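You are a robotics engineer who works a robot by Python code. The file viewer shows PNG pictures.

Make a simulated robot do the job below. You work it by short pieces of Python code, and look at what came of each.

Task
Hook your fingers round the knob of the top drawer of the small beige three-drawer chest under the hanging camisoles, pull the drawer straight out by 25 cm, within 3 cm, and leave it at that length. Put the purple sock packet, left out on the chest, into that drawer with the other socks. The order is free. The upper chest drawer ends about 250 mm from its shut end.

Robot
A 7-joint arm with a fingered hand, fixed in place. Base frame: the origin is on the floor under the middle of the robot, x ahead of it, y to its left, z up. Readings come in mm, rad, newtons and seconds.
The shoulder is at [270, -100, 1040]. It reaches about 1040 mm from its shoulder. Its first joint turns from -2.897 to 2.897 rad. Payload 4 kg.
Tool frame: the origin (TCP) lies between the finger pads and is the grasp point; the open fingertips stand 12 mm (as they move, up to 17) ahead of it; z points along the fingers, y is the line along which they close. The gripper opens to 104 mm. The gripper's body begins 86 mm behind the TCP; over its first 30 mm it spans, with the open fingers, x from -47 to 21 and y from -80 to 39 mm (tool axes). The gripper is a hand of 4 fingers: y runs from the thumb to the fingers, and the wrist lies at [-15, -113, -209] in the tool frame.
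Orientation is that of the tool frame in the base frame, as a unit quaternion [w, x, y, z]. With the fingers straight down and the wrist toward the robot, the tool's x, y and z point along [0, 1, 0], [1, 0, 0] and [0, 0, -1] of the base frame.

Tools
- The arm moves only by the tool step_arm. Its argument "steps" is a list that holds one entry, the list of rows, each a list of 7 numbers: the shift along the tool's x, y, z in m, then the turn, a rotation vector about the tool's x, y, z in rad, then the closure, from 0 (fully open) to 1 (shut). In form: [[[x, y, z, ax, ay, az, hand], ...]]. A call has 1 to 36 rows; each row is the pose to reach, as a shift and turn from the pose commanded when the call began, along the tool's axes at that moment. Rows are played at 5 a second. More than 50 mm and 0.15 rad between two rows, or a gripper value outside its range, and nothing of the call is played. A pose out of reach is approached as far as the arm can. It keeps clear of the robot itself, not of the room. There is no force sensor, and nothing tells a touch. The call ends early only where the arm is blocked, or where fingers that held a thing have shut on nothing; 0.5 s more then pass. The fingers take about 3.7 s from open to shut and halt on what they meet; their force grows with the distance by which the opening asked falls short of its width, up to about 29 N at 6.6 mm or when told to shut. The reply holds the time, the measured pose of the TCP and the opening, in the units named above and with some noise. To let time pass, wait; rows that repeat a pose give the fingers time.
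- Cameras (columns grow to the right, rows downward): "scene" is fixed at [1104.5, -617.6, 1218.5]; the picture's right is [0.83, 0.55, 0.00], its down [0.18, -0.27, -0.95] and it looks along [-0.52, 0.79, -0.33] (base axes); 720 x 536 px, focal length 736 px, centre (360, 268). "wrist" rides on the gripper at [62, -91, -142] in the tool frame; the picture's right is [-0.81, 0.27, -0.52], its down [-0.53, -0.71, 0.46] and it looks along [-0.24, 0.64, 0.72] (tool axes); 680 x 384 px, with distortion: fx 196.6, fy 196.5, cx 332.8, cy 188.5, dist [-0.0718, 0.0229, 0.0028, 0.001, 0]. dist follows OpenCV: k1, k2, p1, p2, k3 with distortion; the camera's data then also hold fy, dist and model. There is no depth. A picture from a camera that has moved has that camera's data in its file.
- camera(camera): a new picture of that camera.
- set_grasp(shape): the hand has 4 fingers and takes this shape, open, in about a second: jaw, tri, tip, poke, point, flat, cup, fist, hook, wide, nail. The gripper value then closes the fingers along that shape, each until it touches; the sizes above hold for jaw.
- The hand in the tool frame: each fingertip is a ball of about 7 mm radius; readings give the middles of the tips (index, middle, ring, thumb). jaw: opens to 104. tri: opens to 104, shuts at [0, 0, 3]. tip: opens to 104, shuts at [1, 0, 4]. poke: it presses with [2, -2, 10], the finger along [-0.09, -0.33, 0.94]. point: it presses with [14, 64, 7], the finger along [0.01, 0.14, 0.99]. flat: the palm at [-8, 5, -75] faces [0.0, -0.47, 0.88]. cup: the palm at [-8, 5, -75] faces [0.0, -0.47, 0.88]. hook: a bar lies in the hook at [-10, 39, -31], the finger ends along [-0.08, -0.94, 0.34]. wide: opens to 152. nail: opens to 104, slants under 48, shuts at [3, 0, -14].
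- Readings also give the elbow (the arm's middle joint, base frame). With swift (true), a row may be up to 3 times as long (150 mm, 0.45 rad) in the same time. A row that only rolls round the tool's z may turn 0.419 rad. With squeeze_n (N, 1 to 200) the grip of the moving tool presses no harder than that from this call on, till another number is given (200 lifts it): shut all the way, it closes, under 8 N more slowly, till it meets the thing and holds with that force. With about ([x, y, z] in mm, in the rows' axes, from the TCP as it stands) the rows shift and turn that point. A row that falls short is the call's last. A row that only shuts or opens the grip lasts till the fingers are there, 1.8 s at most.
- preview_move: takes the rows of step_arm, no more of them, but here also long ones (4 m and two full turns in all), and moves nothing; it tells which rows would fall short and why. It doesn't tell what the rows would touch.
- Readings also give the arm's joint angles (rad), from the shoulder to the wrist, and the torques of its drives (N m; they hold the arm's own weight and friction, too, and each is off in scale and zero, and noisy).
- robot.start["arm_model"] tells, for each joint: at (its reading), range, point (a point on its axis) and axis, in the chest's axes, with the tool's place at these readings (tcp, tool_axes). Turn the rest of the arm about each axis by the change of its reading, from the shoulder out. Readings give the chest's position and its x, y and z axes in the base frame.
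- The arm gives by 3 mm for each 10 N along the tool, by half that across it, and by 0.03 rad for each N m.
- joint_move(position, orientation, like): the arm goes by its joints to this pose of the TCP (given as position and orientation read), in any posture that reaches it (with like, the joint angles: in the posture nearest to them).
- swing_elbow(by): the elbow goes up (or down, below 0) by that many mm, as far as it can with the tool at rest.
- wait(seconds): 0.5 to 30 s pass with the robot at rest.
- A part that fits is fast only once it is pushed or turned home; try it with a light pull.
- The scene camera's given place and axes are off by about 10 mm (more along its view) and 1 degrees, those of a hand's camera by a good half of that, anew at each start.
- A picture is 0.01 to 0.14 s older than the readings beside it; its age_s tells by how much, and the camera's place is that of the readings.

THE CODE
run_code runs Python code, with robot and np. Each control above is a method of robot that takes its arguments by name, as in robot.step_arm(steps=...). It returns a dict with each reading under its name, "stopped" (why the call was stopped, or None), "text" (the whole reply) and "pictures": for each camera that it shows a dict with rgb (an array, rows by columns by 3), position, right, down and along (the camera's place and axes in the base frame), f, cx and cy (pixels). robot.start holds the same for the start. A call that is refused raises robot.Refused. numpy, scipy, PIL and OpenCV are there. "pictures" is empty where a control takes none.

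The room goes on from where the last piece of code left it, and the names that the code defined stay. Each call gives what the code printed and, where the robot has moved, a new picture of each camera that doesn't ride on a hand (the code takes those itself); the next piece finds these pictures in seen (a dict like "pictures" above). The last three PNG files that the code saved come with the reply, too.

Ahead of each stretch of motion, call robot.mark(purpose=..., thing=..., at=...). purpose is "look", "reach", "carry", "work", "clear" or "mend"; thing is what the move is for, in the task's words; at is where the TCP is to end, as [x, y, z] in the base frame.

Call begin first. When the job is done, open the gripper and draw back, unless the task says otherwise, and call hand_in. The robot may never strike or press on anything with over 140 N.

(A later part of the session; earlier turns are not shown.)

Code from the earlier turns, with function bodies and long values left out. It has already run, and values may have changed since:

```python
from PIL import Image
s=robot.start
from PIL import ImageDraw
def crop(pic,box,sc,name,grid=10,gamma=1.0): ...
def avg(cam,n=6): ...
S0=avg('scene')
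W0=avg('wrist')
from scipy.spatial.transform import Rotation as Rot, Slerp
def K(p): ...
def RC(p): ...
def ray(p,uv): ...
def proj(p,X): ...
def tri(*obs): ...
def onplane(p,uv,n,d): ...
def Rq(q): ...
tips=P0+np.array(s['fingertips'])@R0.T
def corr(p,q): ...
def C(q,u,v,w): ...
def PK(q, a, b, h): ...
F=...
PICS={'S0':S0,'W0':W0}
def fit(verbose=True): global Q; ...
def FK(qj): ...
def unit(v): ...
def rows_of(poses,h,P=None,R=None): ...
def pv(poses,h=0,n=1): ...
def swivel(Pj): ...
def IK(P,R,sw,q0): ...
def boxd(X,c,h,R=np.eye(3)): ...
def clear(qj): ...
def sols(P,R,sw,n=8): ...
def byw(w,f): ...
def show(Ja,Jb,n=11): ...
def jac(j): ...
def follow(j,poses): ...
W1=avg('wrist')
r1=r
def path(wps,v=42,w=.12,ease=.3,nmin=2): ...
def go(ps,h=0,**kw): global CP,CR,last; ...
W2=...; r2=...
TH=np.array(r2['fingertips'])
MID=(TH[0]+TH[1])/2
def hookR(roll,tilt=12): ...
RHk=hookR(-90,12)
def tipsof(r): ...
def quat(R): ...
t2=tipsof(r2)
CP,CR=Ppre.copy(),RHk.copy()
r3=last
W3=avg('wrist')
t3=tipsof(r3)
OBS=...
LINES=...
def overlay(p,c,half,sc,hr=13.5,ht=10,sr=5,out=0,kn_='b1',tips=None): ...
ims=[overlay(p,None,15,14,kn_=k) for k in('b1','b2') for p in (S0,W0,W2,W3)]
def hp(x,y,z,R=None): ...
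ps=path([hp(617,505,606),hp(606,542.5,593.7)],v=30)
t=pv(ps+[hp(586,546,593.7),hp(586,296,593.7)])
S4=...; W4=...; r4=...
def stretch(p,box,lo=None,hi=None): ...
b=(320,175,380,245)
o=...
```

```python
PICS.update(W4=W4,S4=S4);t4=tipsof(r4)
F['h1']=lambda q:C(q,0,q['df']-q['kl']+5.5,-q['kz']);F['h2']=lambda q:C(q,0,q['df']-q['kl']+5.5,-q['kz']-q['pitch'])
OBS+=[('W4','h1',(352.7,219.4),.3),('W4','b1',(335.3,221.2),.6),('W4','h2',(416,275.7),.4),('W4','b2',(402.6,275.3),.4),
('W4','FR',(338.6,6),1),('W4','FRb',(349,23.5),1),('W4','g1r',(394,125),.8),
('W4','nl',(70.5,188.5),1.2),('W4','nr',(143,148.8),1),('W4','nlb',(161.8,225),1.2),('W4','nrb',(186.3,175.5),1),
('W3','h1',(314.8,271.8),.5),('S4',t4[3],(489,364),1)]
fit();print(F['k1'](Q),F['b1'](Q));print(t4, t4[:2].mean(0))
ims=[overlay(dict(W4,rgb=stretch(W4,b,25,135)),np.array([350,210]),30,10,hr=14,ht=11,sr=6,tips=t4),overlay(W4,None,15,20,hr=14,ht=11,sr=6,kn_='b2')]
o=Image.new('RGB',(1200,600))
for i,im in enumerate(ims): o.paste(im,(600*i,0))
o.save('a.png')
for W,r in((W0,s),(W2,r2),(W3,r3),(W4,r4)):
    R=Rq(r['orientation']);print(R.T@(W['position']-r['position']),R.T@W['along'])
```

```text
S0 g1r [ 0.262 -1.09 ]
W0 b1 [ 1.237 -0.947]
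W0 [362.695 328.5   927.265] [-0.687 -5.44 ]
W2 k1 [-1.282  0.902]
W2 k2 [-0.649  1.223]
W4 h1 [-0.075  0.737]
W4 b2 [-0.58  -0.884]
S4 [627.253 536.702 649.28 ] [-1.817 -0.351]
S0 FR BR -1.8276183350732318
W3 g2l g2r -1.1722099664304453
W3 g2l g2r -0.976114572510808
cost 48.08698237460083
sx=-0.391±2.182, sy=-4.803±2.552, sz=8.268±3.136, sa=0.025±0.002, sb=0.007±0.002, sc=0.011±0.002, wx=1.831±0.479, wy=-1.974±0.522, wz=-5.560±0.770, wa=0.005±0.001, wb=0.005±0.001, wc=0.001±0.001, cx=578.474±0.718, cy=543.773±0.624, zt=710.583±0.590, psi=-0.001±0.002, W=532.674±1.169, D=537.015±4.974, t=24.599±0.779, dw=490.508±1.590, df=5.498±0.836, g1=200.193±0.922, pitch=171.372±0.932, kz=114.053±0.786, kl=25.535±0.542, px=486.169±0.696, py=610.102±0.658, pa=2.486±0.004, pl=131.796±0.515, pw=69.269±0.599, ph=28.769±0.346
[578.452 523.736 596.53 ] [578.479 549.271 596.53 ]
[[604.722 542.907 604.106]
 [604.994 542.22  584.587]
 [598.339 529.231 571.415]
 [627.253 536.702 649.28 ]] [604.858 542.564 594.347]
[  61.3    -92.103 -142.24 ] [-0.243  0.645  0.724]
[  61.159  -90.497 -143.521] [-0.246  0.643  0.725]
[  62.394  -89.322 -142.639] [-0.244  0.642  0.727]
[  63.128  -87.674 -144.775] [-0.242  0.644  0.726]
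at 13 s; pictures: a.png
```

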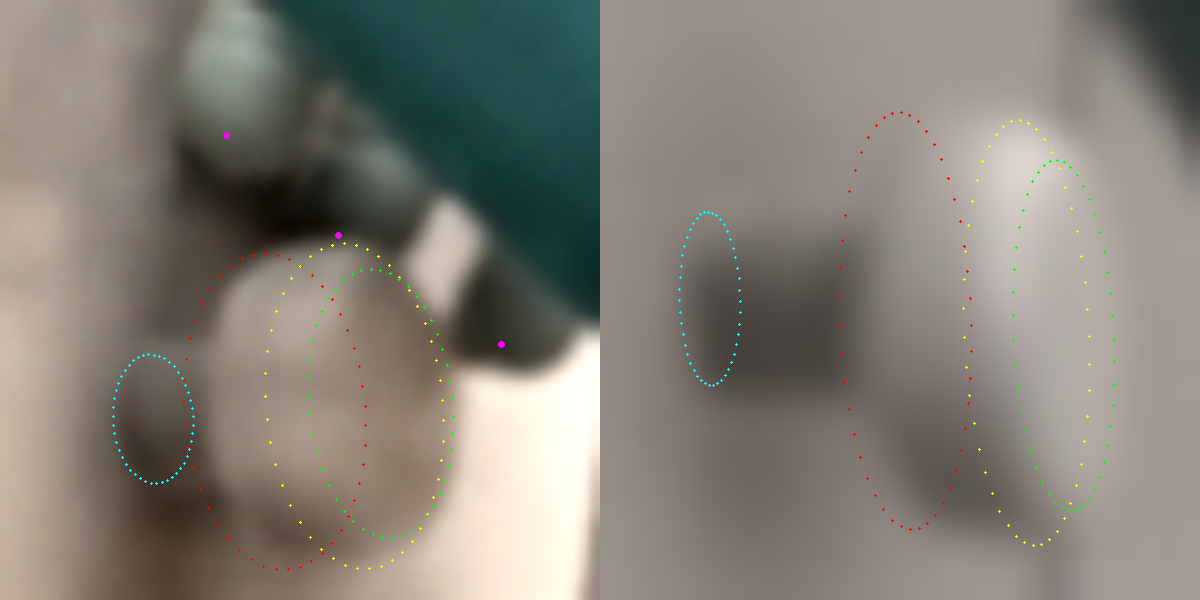

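```python
CT=np.array([62,-91,-142.]);RCT=Rot.from_matrix([Rq(r['orientation']).T@RC(W) for W,r in((W0,s),(W1,r1),(W2,r2),(W3,r3),(W4,r4))]).mean().as_matrix()
def toolof(W):
    R=RC(W)@RCT.T;return W['position']-R@CT,R
def tipsW(W,r):
    P,R=toolof(W);return P+np.array(r['fingertips'])@R.T
old=[(tips,tipsW(W0,s)),(t2,tipsW(W2,r2)),(t3,tipsW(W3,r3)),(t4,tipsW(W4,r4))]
def sub(X):
    if isinstance(X,str): return X
    for a,b_ in old:
        for i in range(4):
            if np.allclose(a[i],X): return b_[i]
    return X
OBS=[(a,sub(b_),c,d) for a,b_,c,d in OBS]
fit();print(F['k1'](Q),F['b1'](Q));tw=tipsW(W4,r4);print(tw,tw[:2].mean(0))
for W,r in((W0,s),(W1,r1),(W2,r2),(W3,r3),(W4,r4)): print(toolof(W)[0]-r['position'])
for i in range(3): print(robot.camera(camera='wrist')['pictures']['wrist']['position'])
print(proj(corr(W4,Q),tw))
```

```text
S0 g1r [ 0.152 -1.146]
W0 b1 [ 1.278 -0.918]
W2 k1 [-1.215  0.824]
W4 h1 [-0.068  0.751]
W4 b2 [-0.619 -0.864]
S0 FR BR -1.5844831036670313
W3 g2l g2r -1.1885154801159132
W3 g2l g2r -0.987319356598799
cost 45.892154279270365
sx=-3.256±2.176, sy=-5.044±2.547, sz=4.373±3.099, sa=0.025±0.002, sb=0.010±0.002, sc=0.010±0.002, wx=2.063±0.478, wy=-3.096±0.522, wz=-5.169±0.757, wa=0.005±0.001, wb=0.005±0.001, wc=0.000±0.001, cx=579.857±0.697, cy=543.839±0.621, zt=710.748±0.592, psi=-0.001±0.002, W=533.363±1.158, D=539.303±4.990, t=24.626±0.782, dw=491.302±1.576, df=5.589±0.835, g1=200.688±0.926, pitch=171.871±0.938, kz=114.345±0.787, kl=25.593±0.548, px=487.335±0.680, py=610.214±0.654, pa=2.485±0.004, pl=131.946±0.517, pw=69.354±0.601, ph=28.813±0.346
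[579.833 523.834 596.402] [579.863 549.428 596.402]
[[608.573 541.297 606.002]
 [608.865 540.647 586.483]
 [602.226 527.681 573.281]
 [631.059 535.011 651.187]] [608.719 540.972 596.242]
[-0.816 -0.587  0.378]
[-0.772 -0.546  0.305]
[ 0.345 -1.5    1.344]
[ 1.459 -0.213  0.258]
[ 3.857 -1.6    1.876]
[507.1 436.9 720.3]
[507.1 436.9 720.3]
[507.1 436.9 720.3]
[[343.047 189.577]
 [354.191 199.861]
 [370.499 210.74 ]
 [325.96  138.875]]
at 13 s; pictures: none, as the robot has not moved
```

```python
robot.mark(purpose='reach',thing='knob of the top drawer',at=list(map(float,hp(582.5,542.3,593.8)[0])))
r5=go(path([hp(582.5,542.3,593.8)],v=8));S5=avg('scene');W5=avg('wrist');tw=tipsW(W5,r5);print(tw,tw[:2].mean(0))
b=(315,160,385,235)
ims=[overlay(dict(W5,rgb=stretch(W5,b,20,135)),np.array([350,200]),30,10,hr=14,ht=11,sr=6,tips=tw),overlay(S5,np.array([460,380]),30,10,tips=tw)]
o=Image.new('RGB',(1200,600))
for i,im in enumerate(ims): o.paste(im,(600*i,0))
o.save('a.png');crop(stretch(W5,b,20,135),b,12,'b.png')
```

```text
time: 14.6
position: [547.3, 551.6, 596.4]
orientation: [-0.448, 0.591, 0.582, 0.335]
grip_width: 40.2
shape: hook
fingertips: [[8.3, 36.6, -15.7], [-10.0, 36.5, -9.4], [-27.8, 30.8, -15.5], [49.3, 48.8, -41.7]]
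joint angles: [-0.817, 1.522, 0.407, 1.646, 0.01, -1.169, 1.005]
joint torques: [-4.44, -25.37, 7.0, -0.1, -1.66, -0.23, -0.1]
elbow: [551.8, 220.4, 1023.4]
joints allow a turn about the tool's z of: [4.189, -3.316]
chest position: [271.1, 0.7, 1039.2]
chest axes: [[1.0, -0.0001, -0.0018], [0.0001, 1.0, -0.0006], [0.0018, 0.0006, 1.0]] 
err [ 0.98  -0.32   1.117] [-0.003 -0.004 -0.   ]
[[589.017 541.668 605.095]
 [586.329 540.32  585.976]
 [579.688 527.362 572.767]
 [608.33  534.681 650.746]] [587.673 540.994 595.535]
at 15 s; pictures: scene, a.png, b.png
```

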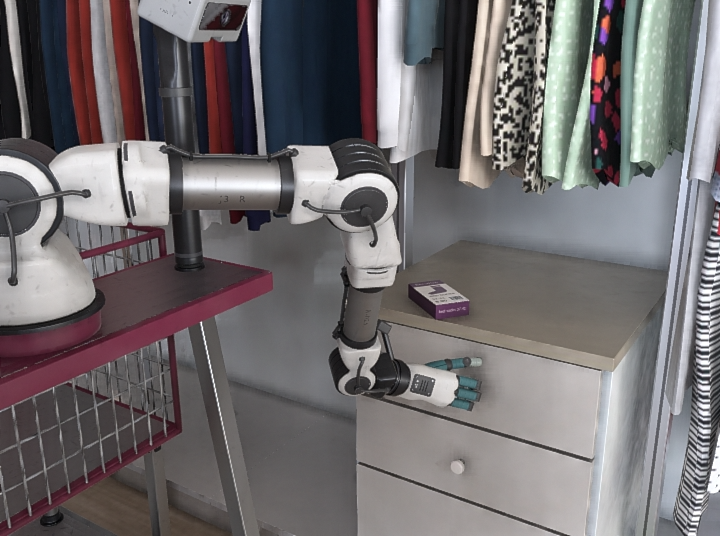

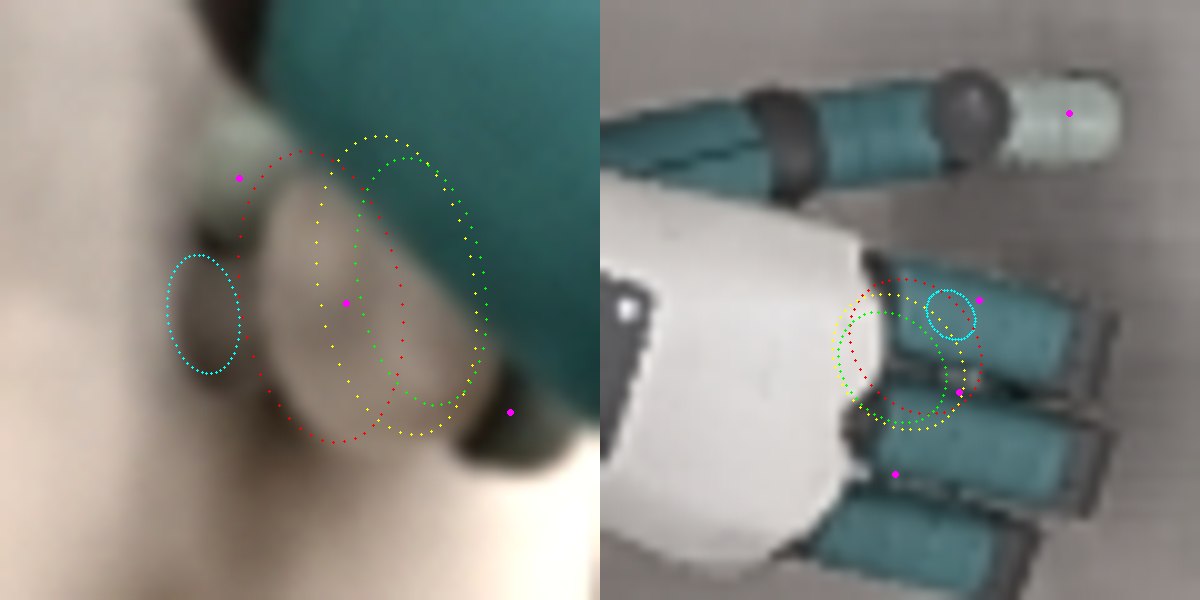

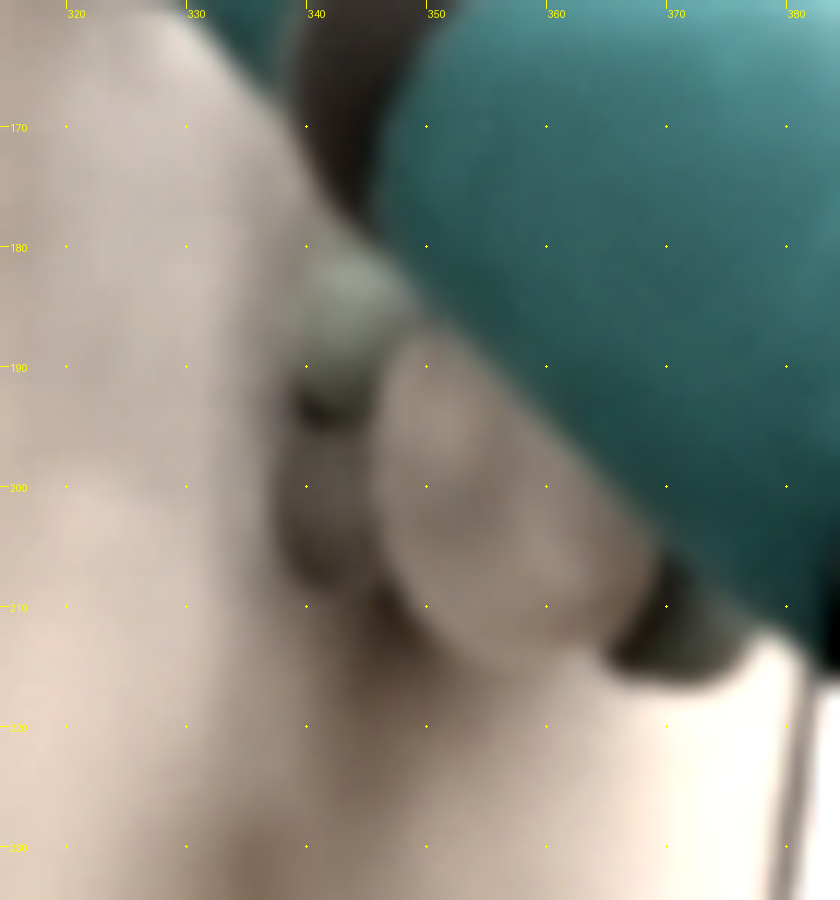

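```python
n=24;u=(1-np.cos(np.pi*np.arange(1,n+1)/n))/2
ps=[(CP+np.array([0,-250.,0])*x,CR) for x in u]
robot.mark(purpose='work',thing='top drawer, by its knob',at=list(map(float,ps[-1][0])))
t=pv(ps);print(t)
if t.startswith('every'):
    r6=go(ps);S6=avg('scene');W6=avg('wrist');tw=tipsW(W6,r6);print(tw,tw[:2].mean(0))
    crop(W6,(0,0,680,384),2,'c.png',20)
    crop(S6,(200,220,680,536),3,'a.png',20)
    overlay(dict(W6,rgb=stretch(W6,b,20,150)),np.array([350,200]),30,12,hr=14,ht=11,sr=6,out=250,tips=tw).save('b.png')
```

```text
every row is in reach
time: 19.7
position: [551.2, 305.4, 595.6]
orientation: [-0.449, 0.587, 0.584, 0.335]
grip_width: 40.2
shape: hook
fingertips: [[8.1, 33.0, -16.7], [-11.3, 36.9, -10.4], [-27.8, 30.8, -15.5], [49.3, 48.8, -41.7]]
joint angles: [-0.578, 1.529, 0.155, 2.142, -0.33, -1.621, 1.105]
joint torques: [-4.56, -14.74, 2.87, 10.26, -2.17, 1.19, -0.24]
elbow: [625.8, 136.8, 1017.4]
joints allow a turn about the tool's z of: [4.887, -4.887]
chest position: [271.3, 0.5, 1039.2]
chest axes: [[1.0, 0.0, -0.0021], [0.0, 1.0, -0.0004], [0.0021, 0.0004, 1.0]] 
err [4.88  3.48  0.317] [ 0.    -0.007  0.007]
[[588.044 294.95  607.146]
 [589.316 293.597 586.462]
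 [582.481 282.018 574.025]
 [610.645 289.25  652.189]] [588.68  294.274 596.804]
at 20 s; pictures: scene, c.png, a.png, b.png
```

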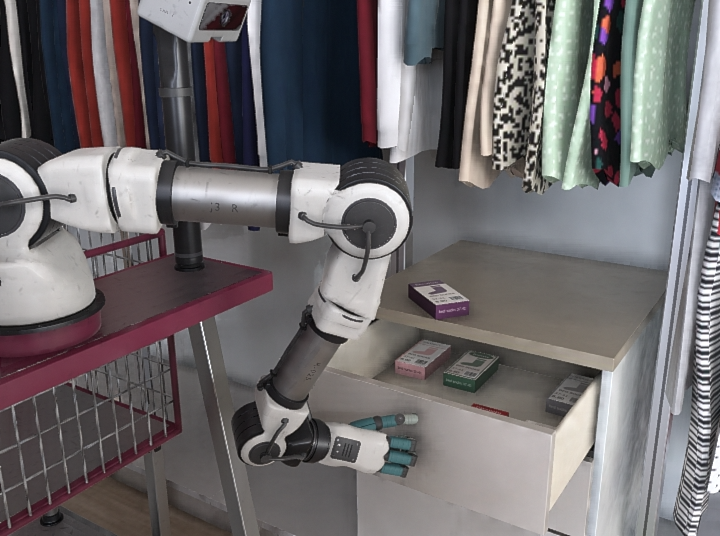

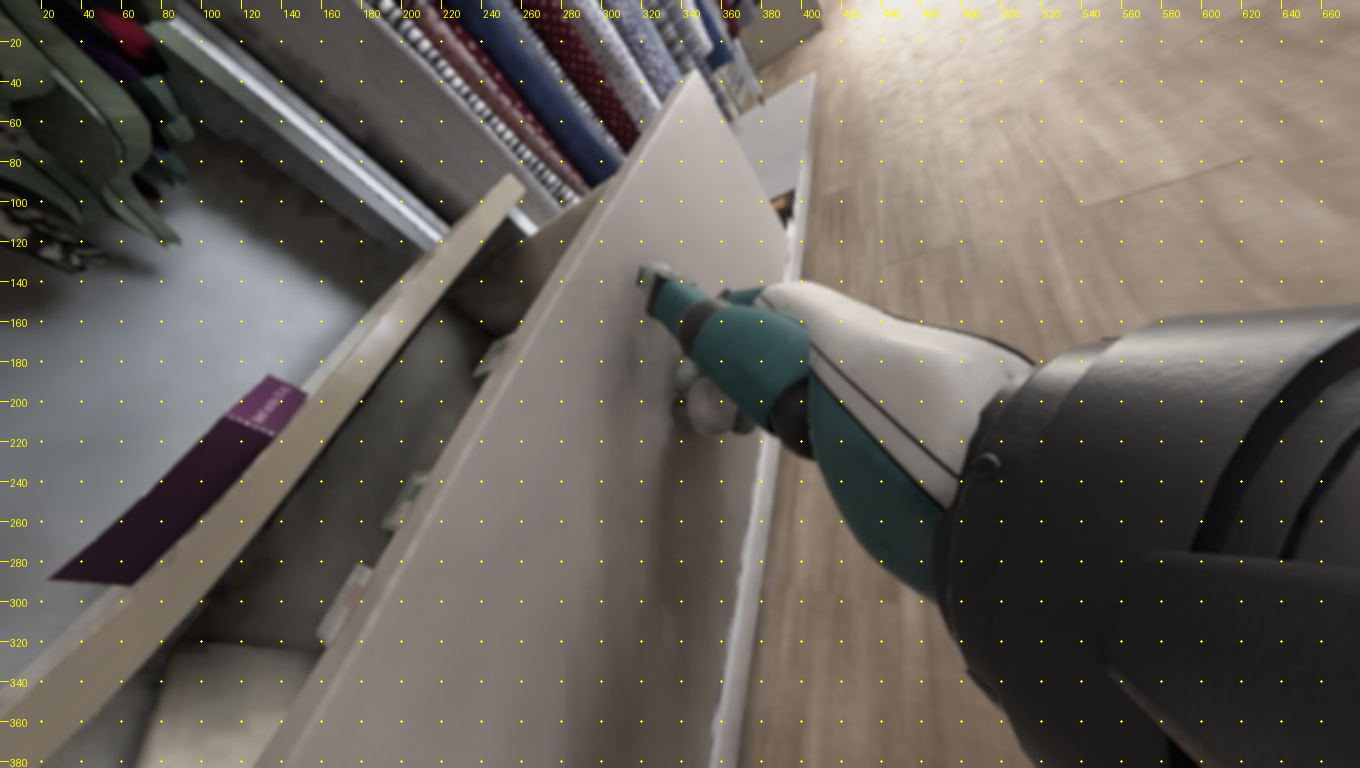

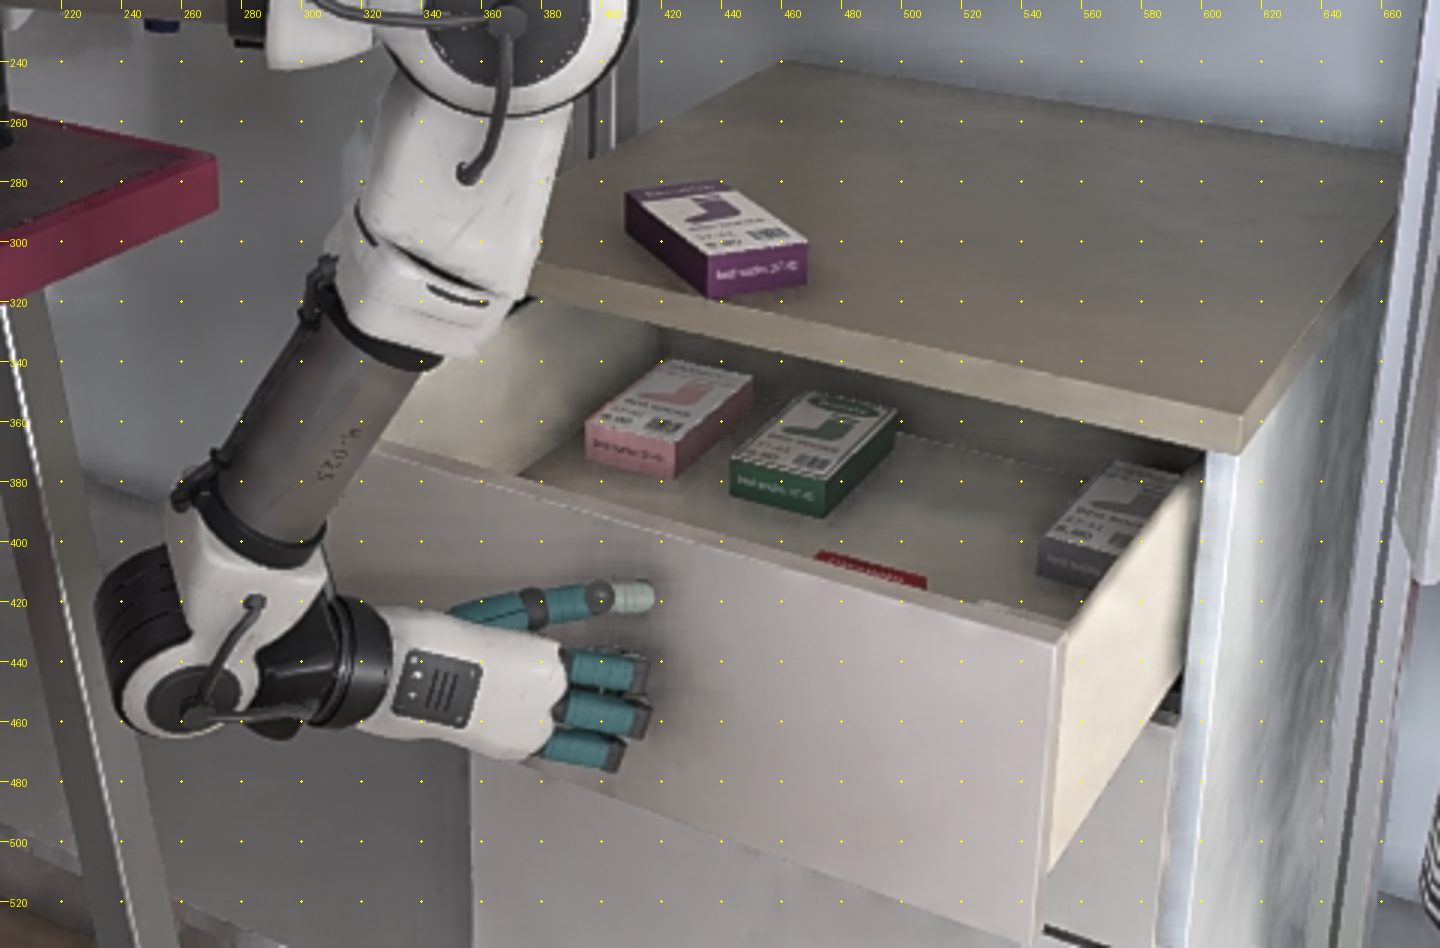

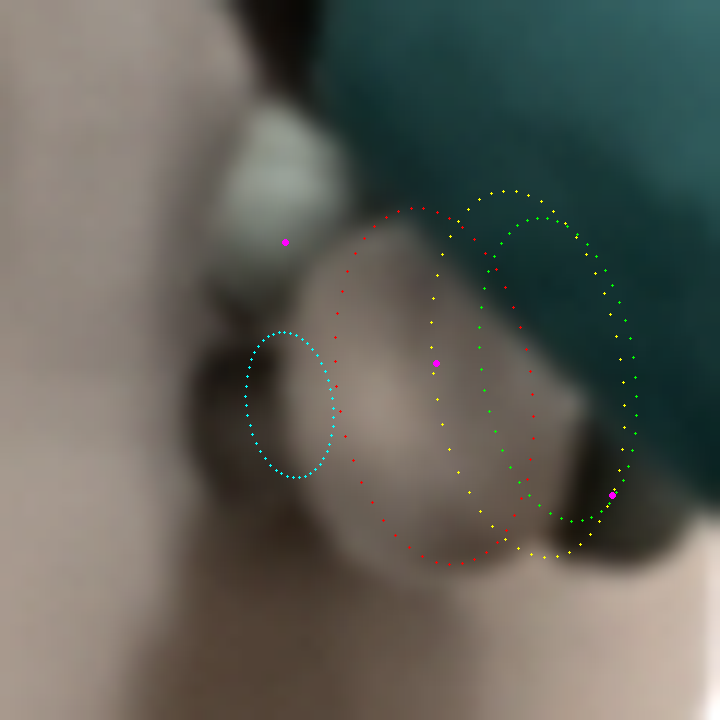

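```python
Sc=corr(S6,Q);xr=Q['cx']+Q['dw']/2
print('corner now',onplane(Sc,(551.5,434.5),[1,0,0],xr),'before',onplane(Sc,(600,370.5),[1,0,0],xr), tri((Sc,(551.5,434.5)),(corr(W6,Q),(347,34.5))))
print('side bottom',onplane(Sc,(549.5,510),[1,0,0],xr-5))
for z in (520,530):
  print(z)
  for nme,uvs in {'pink':[(394.5,360),(423.5,366),(450.5,344.5),(423,339.5)],'green':[(442.7,371.5),(474,378.5),(498.5,355.5),(468.5,350)],'gray':[(546,398),(571,373)],'red':[(472,403),(508.5,411.5)],'white':[(526,419.5)]}.items():
    print(nme,[onplane(Sc,uv,[0,0,1],z+29)[:2].round() for uv in uvs])
print(tri((Sc,(423,339.5)),(corr(W6,Q),(157,317))),tri((Sc,(450.5,344.5)),(corr(W6,Q),(179,281))))
def gripR(yaw,tilt=0):
    y=np.array([np.cos(yaw),np.sin(yaw),0]);z=np.array([0,0,-1.]);R=np.array([np.cross(y,z),y,z]).T
    return R@Rot.from_rotvec([-np.radians(tilt),0,0]).as_matrix()
PG=np.array([Q['px'],Q['py'],Q['zt']+17]);J6=np.array(r6['joint angles']);print(np.degrees(swivel(FK(J6)[2])))
for tl in (0,8):
  RG=gripR(Q['pa']-np.pi/2,tl)
  for sw in (-.3,-.6,-.9):
    j,c=IK(PG,RG,sw,np.array([-1,1,.5,1.5,0,0,0]));print(tl,sw,j,round(c,4),clear(j),FK(j)[2][[3,5]].round().tolist())
```

```text
corner now [825.507 303.603 680.792] before [825.507 548.506 680.628] (array([824.382, 307.404, 678.629]), [0.1, 0.1])
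side bottom [820.507 341.585 530.696]
520
pink [array([369., 650.]), array([436., 656.]), array([435., 789.]), array([368., 782.])]
green [array([483., 654.]), array([552., 658.]), array([550., 790.]), array([482., 783.])]
gray [array([705., 654.]), array([712., 788.])]
red [array([592., 560.]), array([664., 565.])]
white [array([702., 554.])]
530
pink [array([380., 631.]), array([446., 637.]), array([445., 768.]), array([379., 761.])]
green [array([492., 635.]), array([560., 639.]), array([559., 769.]), array([492., 762.])]
gray [array([711., 635.]), array([717., 767.])]
red [array([600., 542.]), array([670., 548.])]
white [array([708., 537.])]
(array([374.211, 769.478, 555.859]), [1.1, 1.1]) (array([447.496, 763.1  , 560.327]), [1.1, 1.1])
-14.756827575036452
0 -0.3 [-1.094  1.063  0.34   1.507  1.405 -0.452 -1.291] 0.0 [ 16. 118. 220.] [[437.0, 253.0, 1213.0], [430.0, 511.0, 937.0]]
0 -0.6 [-0.905  1.156  0.655  1.507  1.276 -0.662 -1.384] 0.0 [ 66. 155. 220.] [[499.0, 231.0, 1182.0], [430.0, 511.0, 937.0]]
0 -0.9 [-0.761  1.294  0.934  1.507  1.147 -0.864 -1.494] 0.0 [111. 189. 220.] [[548.0, 210.0, 1133.0], [430.0, 511.0, 937.0]]
8 -0.3 [-1.102  1.06   0.339  1.595  1.004 -0.551 -0.893] 0.0 [ 14. 112. 191.] [[434.0, 253.0, 1214.0], [413.0, 489.0, 919.0]]
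8 -0.6 [-0.903  1.156  0.65   1.595  0.972 -0.741 -1.1  ] 0.0 [ 66. 152. 191.] [[499.0, 231.0, 1181.0], [413.0, 489.0, 919.0]]
8 -0.9 [-0.751  1.3    0.923  1.595  0.897 -0.923 -1.281] 0.0 [114. 165. 191.] [[552.0, 207.0, 1130.0], [413.0, 489.0, 919.0]]
at 20 s; pictures: none, as the robot has not moved
```

```python
RG=gripR(Q['pa']-np.pi/2,0);RP=gripR(0,0)
sg=Slerp([0,1],Rot.from_matrix([RHk,RG]));sgm=lambda f:sg(f).as_matrix()
un=[hp(588,294.5,593.8),hp(598,295,593.8),hp(609,294,593.8),hp(617,285,596)]
PL=np.array([530,440,810.])
up=[hp(622,268,625),(np.array([583,268,690.]),sgm(.12)),(np.array([570,310,770.]),sgm(.45)),(PL,RG)]
PP=np.array([520,440,547.])
rest=[(PG+[0,-40,70],RG),(PG,RG),(PG+[0,-20,40],RG),(PP+[0,0,200],RP),(PP,RP),(PP+[0,0,260],RP)]
print(pv(un+up+rest))
for j in follow(J6,un[-1:]+up+rest): print(j,np.degrees(swivel(FK(j)[2])).round(),clear(j),FK(j)[2][5].round())
# hems of the camisoles
print(tri((corr(W3,Q),(113,143)),(corr(W4,Q),(63,77)),(corr(W6,Q),(89,122))))
crop(W3,(0,0,160,240),5,'a.png',20,gamma=.6);crop(W6,(0,0,160,240),5,'b.png',20,gamma=.6)
```

```text
every row is in reach
[-0.54   1.506  0.117  2.114 -0.372 -1.571  1.15 ] -11.0 [133. 123. 141.] [494.  87. 678.]
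[-0.516  1.441  0.094  2.194 -0.401 -1.587  1.157] -8.0 [142. 115. 124.] [499.  70. 707.]
[-0.562  1.226  0.032  2.355 -0.409 -1.503  1.084] -2.0 [151.  91.  96.] [509.  64. 788.]
[-0.802  0.829 -0.061  2.421 -0.342 -1.048  0.891] 3.0 [ 58. 111. 116.] [519. 131. 919.]
[-1.402  0.7   -0.326  2.052 -0.135 -0.211  0.443] 12.0 [-59. -14. 152.] [ 473.  341. 1019.]
[-1.557  0.881 -0.372  1.686 -0.023  0.022  0.509] 16.0 [-86.  40. 215.] [ 430.  471. 1007.]
[-1.551  1.069 -0.366  1.507  0.008  0.024  0.541] 19.0 [-37.  96. 220.] [430. 511. 937.]
[-1.554  0.965 -0.368  1.605 -0.009  0.024  0.523] 17.0 [-65.  63. 216.] [430. 491. 977.]
[-1.945  1.13  -0.882  1.846  0.415  0.326  1.101] 45.0 [-19.  78. 139.] [406. 425. 956.]
[-1.859  1.514 -0.735  1.618  0.53   0.199  1.225] 49.0 [-37.  80. 130.] [406. 425. 756.]
[-1.986  1.034 -0.956  1.867  0.372  0.402  1.075] 45.0 [-10.  58. 159.] [ 406.  425. 1016.]
(array([730.403, 996.256, 929.154]), [1.5, 1.9, 0.7])
at 20 s; pictures: scene, a.png, b.png
```

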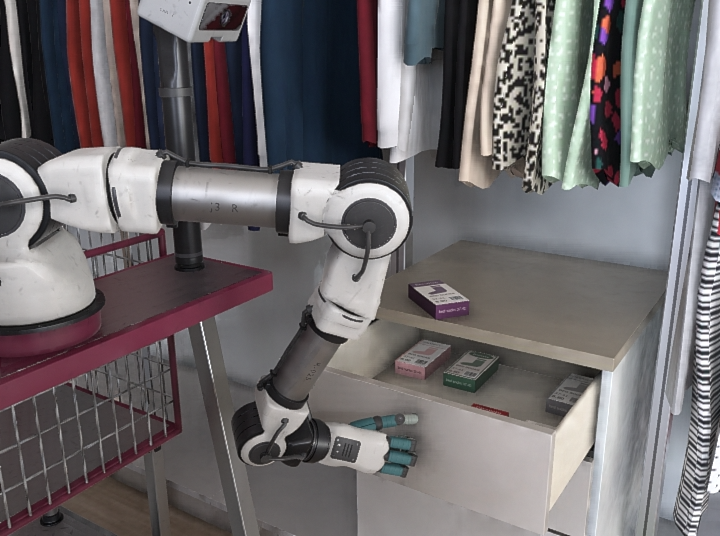

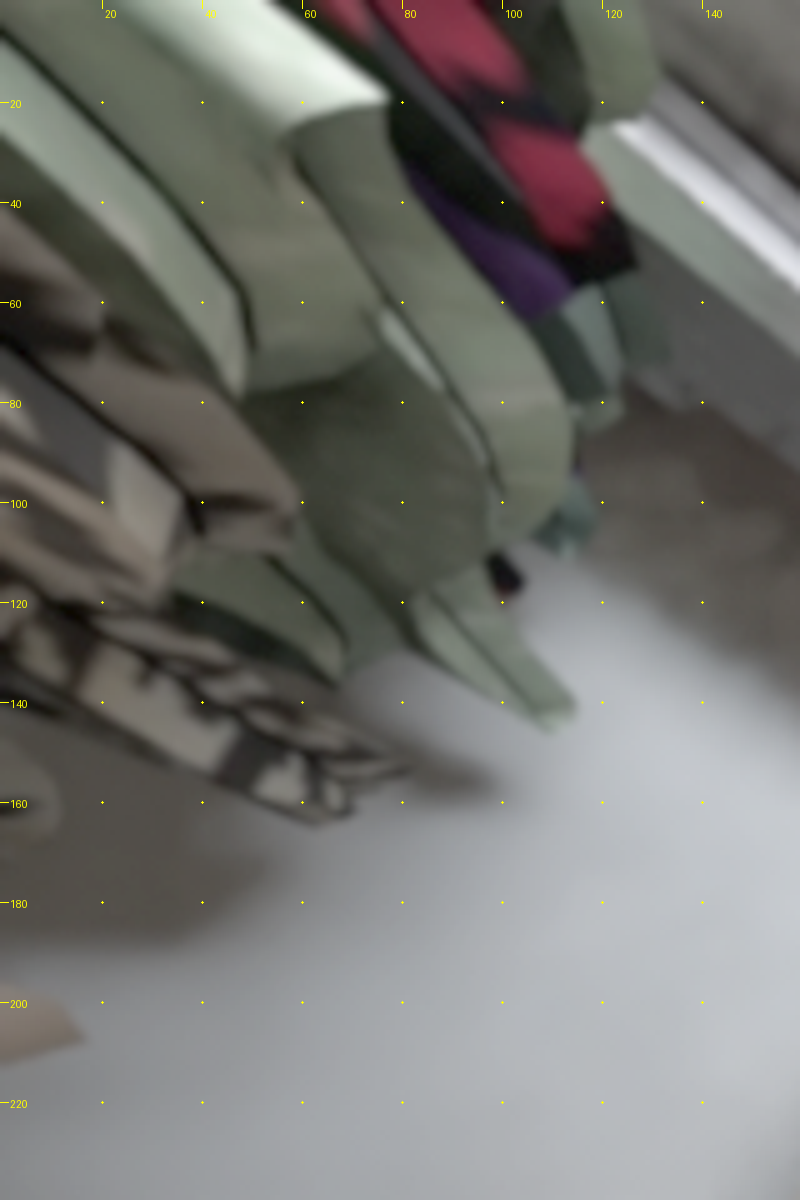

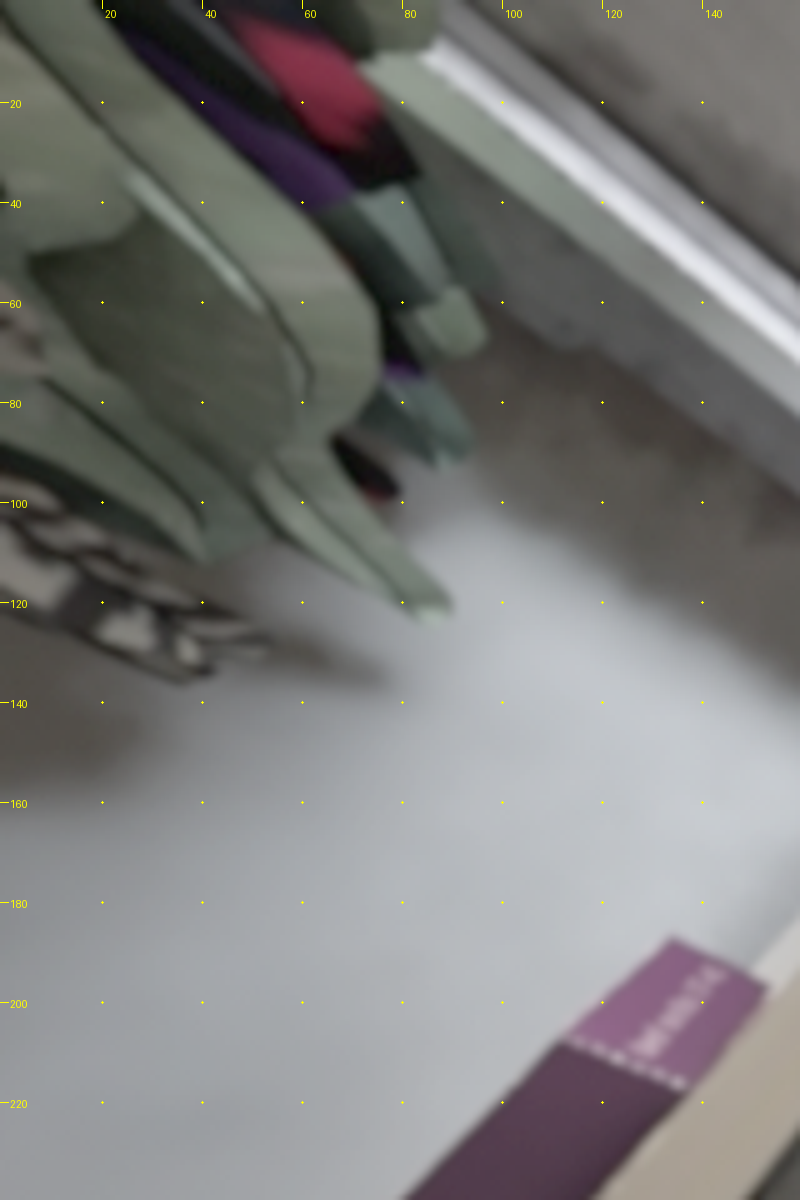

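```python
print('hem',tri((corr(W3,Q),(77,19)),(corr(S0,Q),(567,190))))
PL=np.array([525,450,800.])
psa=[hp(587,294.5,593.8),hp(594,295,593.8),hp(602,295,593.8),hp(611,293,594),hp(618,283,600)]
sv=(CP.copy(),CR.copy());CP,CR=psa[-1]
psb=path([hp(622,272,632),(np.array([584,282,705.]),sgm(.1)),(np.array([568,335,770.]),sgm(.45)),(PL,RG)],v=40,w=.135);CP,CR=sv
ps=psa+psb
HP=np.array([*TH,[8,50,-22],[-9,53,-15],[-27,47,-20],[8,62,-47],[-9,66,-42],[-27,60,-45],[-47,20,-70],[-47,-20,-90],[-30,-52,-100]])
for p,R in ps:
    X=p+HP@R.T;print(p.round(),(boxd(X,np.array([580,313,596]),np.array([246,9,85])).min()-7).round(),(boxd(X,np.array([580,285,596]),np.array([14,5.5,14])).min()-7).round(),end=' | ')
t=pv(ps);print(len(ps),t)
```

```text
hem (array([723.015, 625.951, 962.555]), [1.5, 1.5])
[551. 304. 595.] 2.0 -3.0 | [558. 305. 595.] 2.0 -2.0 | [566. 305. 595.] 2.0 2.0 | [575. 303. 595.] 4.0 8.0 | [582. 293. 601.] 14.0 13.0 | [584. 287. 614.] 20.0 18.0 | [586. 282. 640.] 25.0 23.0 | [585. 282. 682.] 24.0 52.0 | [583. 283. 712.] 30.0 82.0 | [581. 291. 733.] 44.0 104.0 | [577. 306. 750.] 54.0 124.0 | [572. 323. 763.] 69.0 141.0 | [567. 339. 772.] 81.0 157.0 | [561. 355. 779.] 95.0 172.0 | [555. 372. 786.] 110.0 188.0 | [549. 389. 792.] 127.0 204.0 | [542. 408. 796.] 145.0 222.0 | [534. 428. 799.] 163.0 239.0 | [528. 442. 800.] 177.0 251.0 | [525. 450. 800.] 184.0 258.0 | 20 every row is in reach
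at 20 s; pictures: scene
```

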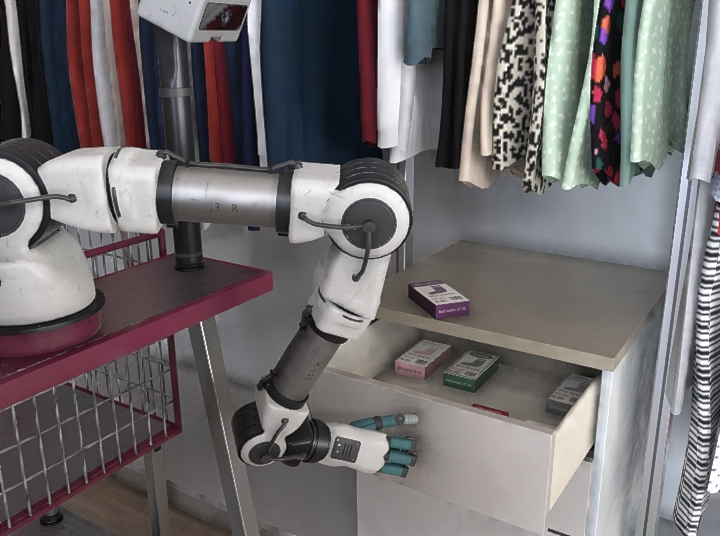

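```python
robot.mark(purpose='clear',thing='knob of the top drawer',at=list(map(float,PL)))
r7=go(ps);W7=avg('wrist')
crop(W7,(0,0,680,384),2,'a.png',20,gamma=.8)
if not r7['stopped']:
    robot.mark(purpose='reach',thing='purple sock packet',at=list(map(float,PG)))
    r8=robot.set_grasp(shape='jaw');print(r8['text']);W8=avg('wrist');S8=avg('scene')
    crop(W8,(0,0,680,384),2,'b.png',20,gamma=.8)
    for k in ('nl','nr','fl','fr','nlb','flb','FR'): print(k,proj(corr(W8,Q),F[k](Q)))
    crop(S8,(260,200,680,536),3,'c.png',20)
```

```text
time: 25.3
position: [525.4, 448.8, 800.5]
orientation: [-0.001, 0.322, 0.947, 0.0]
grip_width: 40.0
shape: hook
fingertips: [[8.1, 32.4, -16.3], [-9.2, 36.8, -10.9], [-27.8, 30.8, -15.5], [49.3, 48.8, -41.7]]
joint angles: [-1.044, 0.703, 0.141, 2.03, 0.766, -0.312, -0.604]
joint torques: [0.18, -23.58, 0.66, -5.92, -0.2, -0.67, 0.13]
elbow: [418.1, 165.8, 1340.2]
joints allow a turn about the tool's z of: [0.0, -4.014]
chest position: [270.8, 0.7, 1039.3]
chest axes: [[1.0, -0.0001, -0.0015], [0.0001, 1.0, -0.0006], [0.0015, 0.0006, 1.0]] 
err [ 0.4 -1.2  0.5] [0.001 0.002 0.001]
time: 26.2
position: [525.4, 448.7, 800.4]
orientation: [-0.001, 0.323, 0.946, 0.001]
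grip_width: 96.7
shape: jaw
fingertips: [[5.4, 58.2, 2.7], [-10.8, 56.6, 4.5], [-27.3, 56.9, -1.0], [7.2, -52.0, 4.0]]
joint angles: [-1.042, 0.703, 0.143, 2.03, 0.763, -0.316, -0.6]
joint torques: [0.02, -23.44, 0.33, -5.98, -0.04, -0.53, 0.05]
elbow: [420.9, 167.9, 1336.4]
chest position: [270.8, 0.7, 1039.3]
chest axes: [[1.0, 0.0, -0.0015], [0.0, 1.0, -0.0005], [0.0015, 0.0005, 1.0]]
nl [[283.247 175.233]]
nr [[303.003 145.164]]
fl [[188.147 115.086]]
fr [[224.979  92.236]]
nlb [[276.435 185.674]]
flb [[188.488 131.407]]
FR [[409.782 184.891]]
at 26 s; pictures: scene, a.png, b.png, c.png
```

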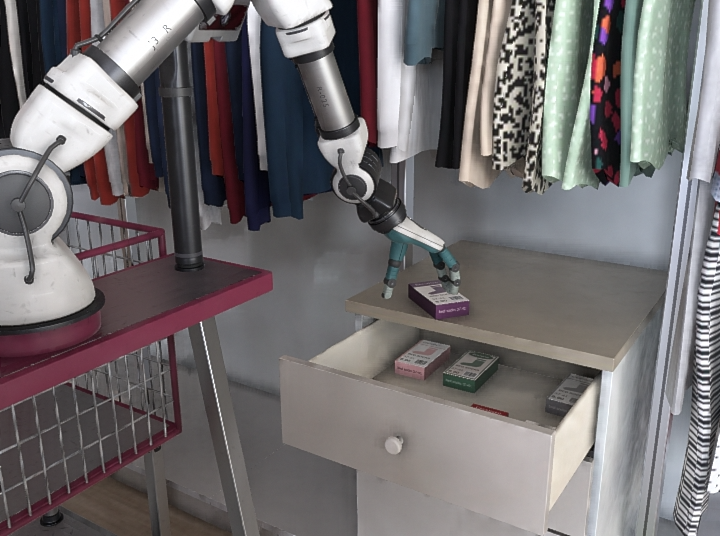

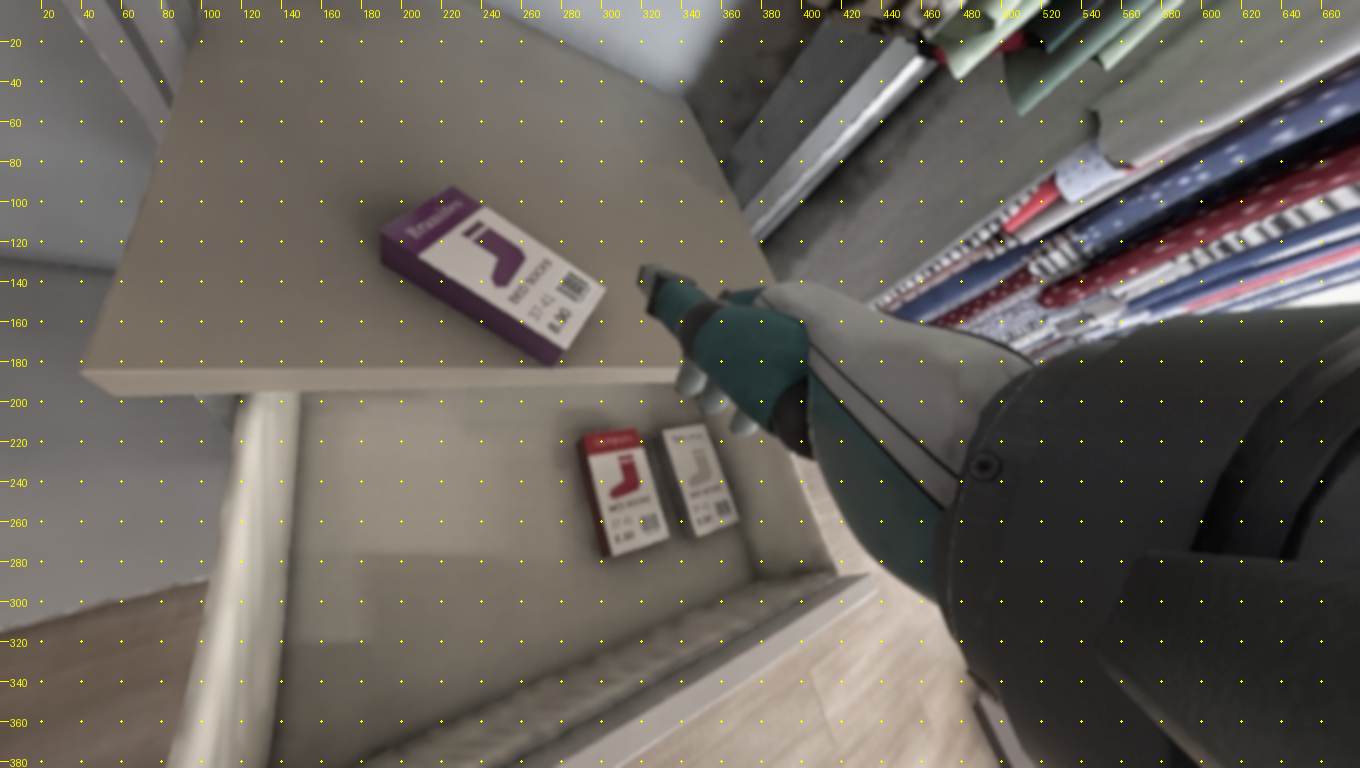

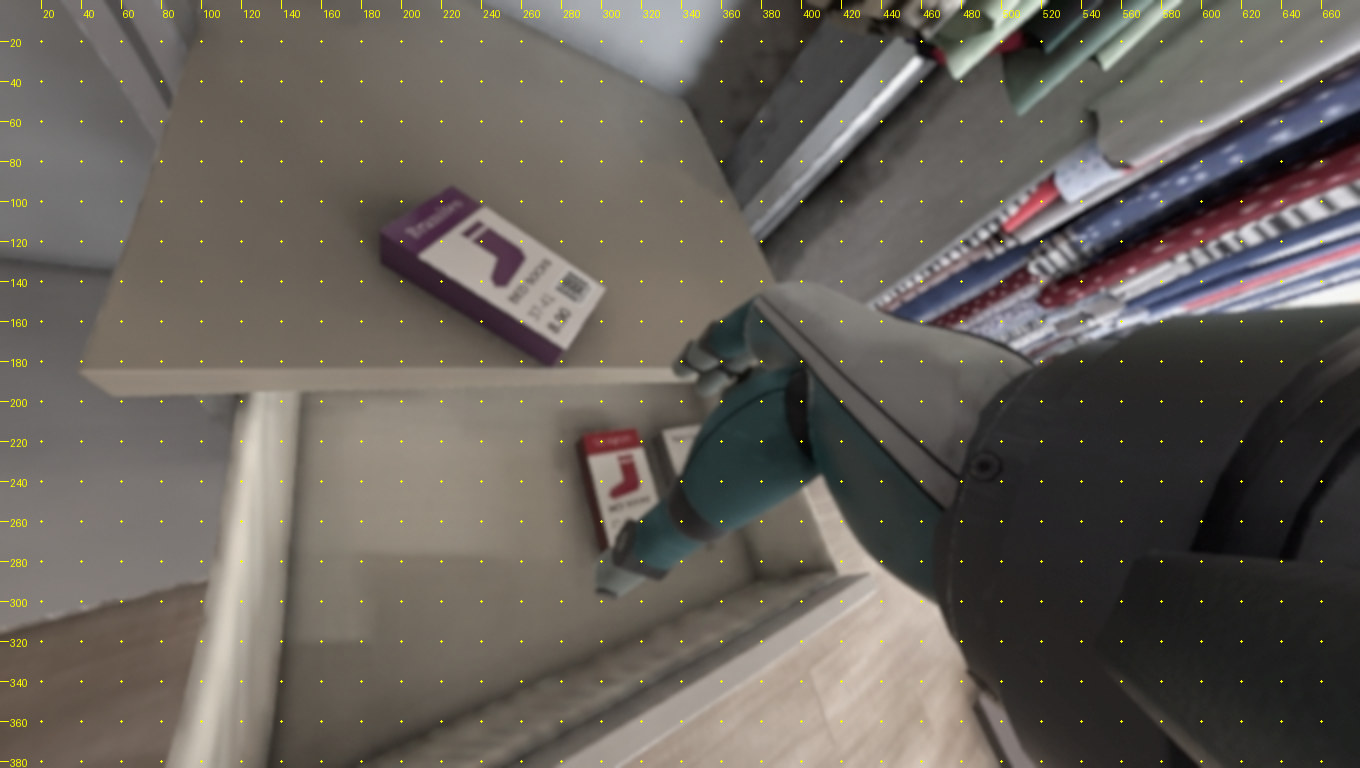

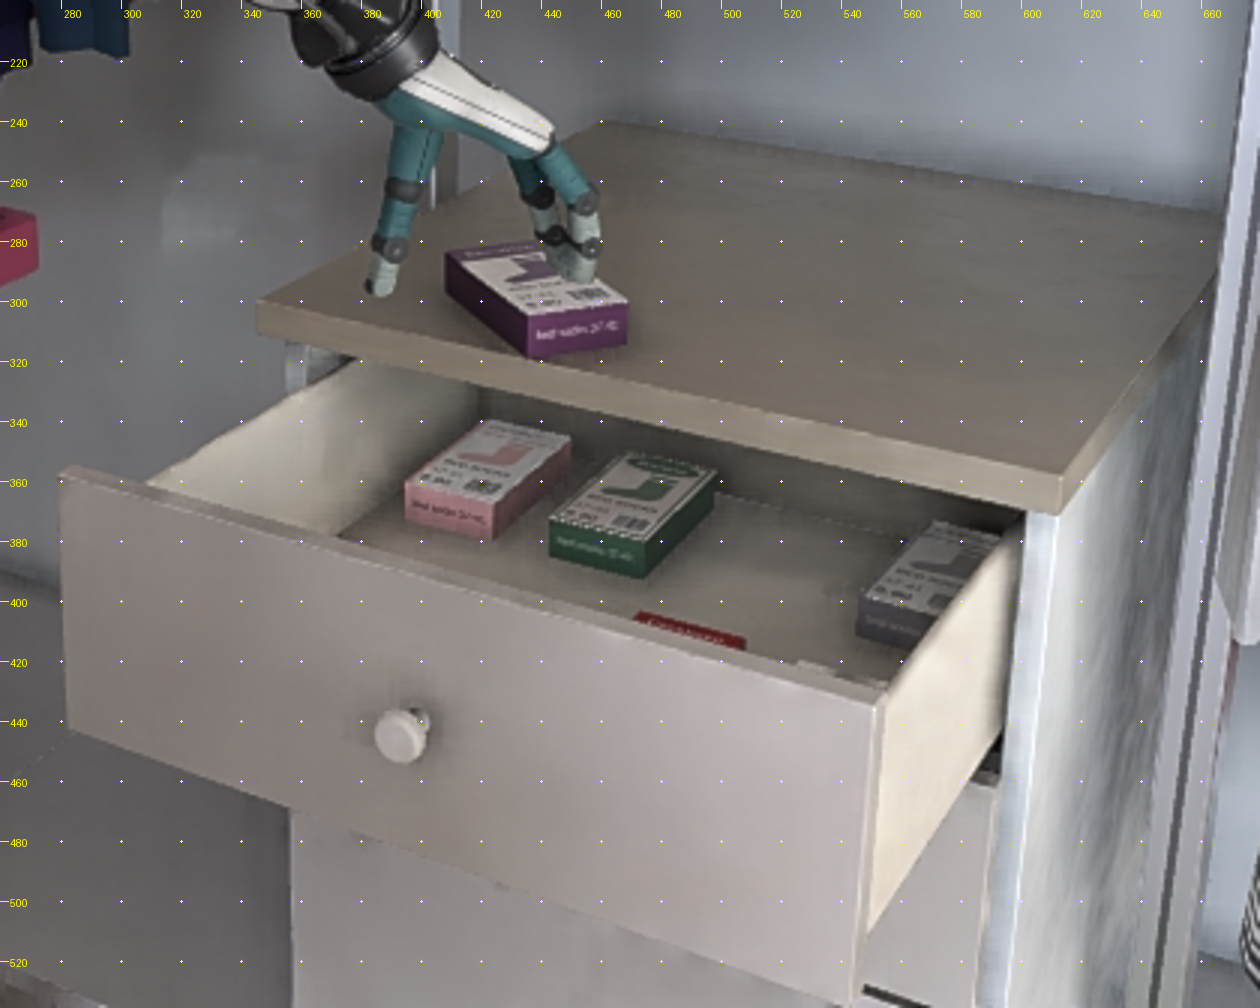

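```python
crop(W7,(180,80,380,290),6,'a.png',10,gamma=.8)
Wc=corr(W7,Q);Sc=corr(S8,Q)
print('red far',tri((Sc,(472,403)),(Wc,(290.7,216))),tri((Sc,(508.5,411.5)),(Wc,(317.5,214))))
print('travel',onplane(Sc,(551.5,434.5),[1,0,0],xr), 'knob',onplane(Sc,(391.5,445.5),[0,0,1],596.4),onplane(Sc,(458.7,386.6),[0,0,1],596.4))
for z in(555,560,565):
    c=np.array([onplane(Wc,uv,[0,0,1],z) for uv in[(290.7,216),(317.5,214),(333.7,268.3),(305.3,277.3)]]);print(z,c[:,:2].round().tolist(),np.linalg.norm(c-np.roll(c,1,0),axis=1))
c=np.array([onplane(Wc,uv,[0,0,1],Q['zt']+Q['ph']) for uv in[(282.3,174.3),(302.3,144),(225,92),(189,115.5)]]);print(c,c.mean(0),np.linalg.norm(c-np.roll(c,1,0),axis=1))
print('left wall',onplane(Wc,(147,240),[0,0,1],531),onplane(Wc,(116,230),[0,0,1],660),onplane(Sc,(308,360),[1,0,0],345),'front inner',onplane(Wc,(280,337),[0,0,1],531))
```

```text
red far (array([599.231, 546.349, 557.678]), [1.2, 1.2]) (array([670.036, 545.98 , 559.016]), [1.1, 1.1])
travel [825.507 303.603 680.792] knob [578.716 279.005 596.4  ] [580.442 522.499 596.4  ]
555 [[602.0, 548.0], [672.0, 546.0], [675.0, 416.0], [604.0, 416.0]] [132.371  69.981 130.063  71.384]
560 [[599.0, 546.0], [668.0, 545.0], [672.0, 416.0], [602.0, 416.0]] [130.69   69.092 128.411  70.477]
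565 [[597.0, 545.0], [665.0, 543.0], [669.0, 416.0], [599.0, 416.0]] [129.008  68.203 126.759  69.571]
[[517.226 543.911 739.561]
 [559.809 599.545 739.561]
 [456.03  678.262 739.561]
 [414.573 622.474 739.561]] [486.909 611.048 739.561] [129.267  70.059 130.255  69.506]
left wall [352.757 539.028 531.   ] [347.575 516.488 660.   ] [345.    373.625 651.342] front inner [541.034 330.852 531.   ]
at 26 s; pictures: a.png
```

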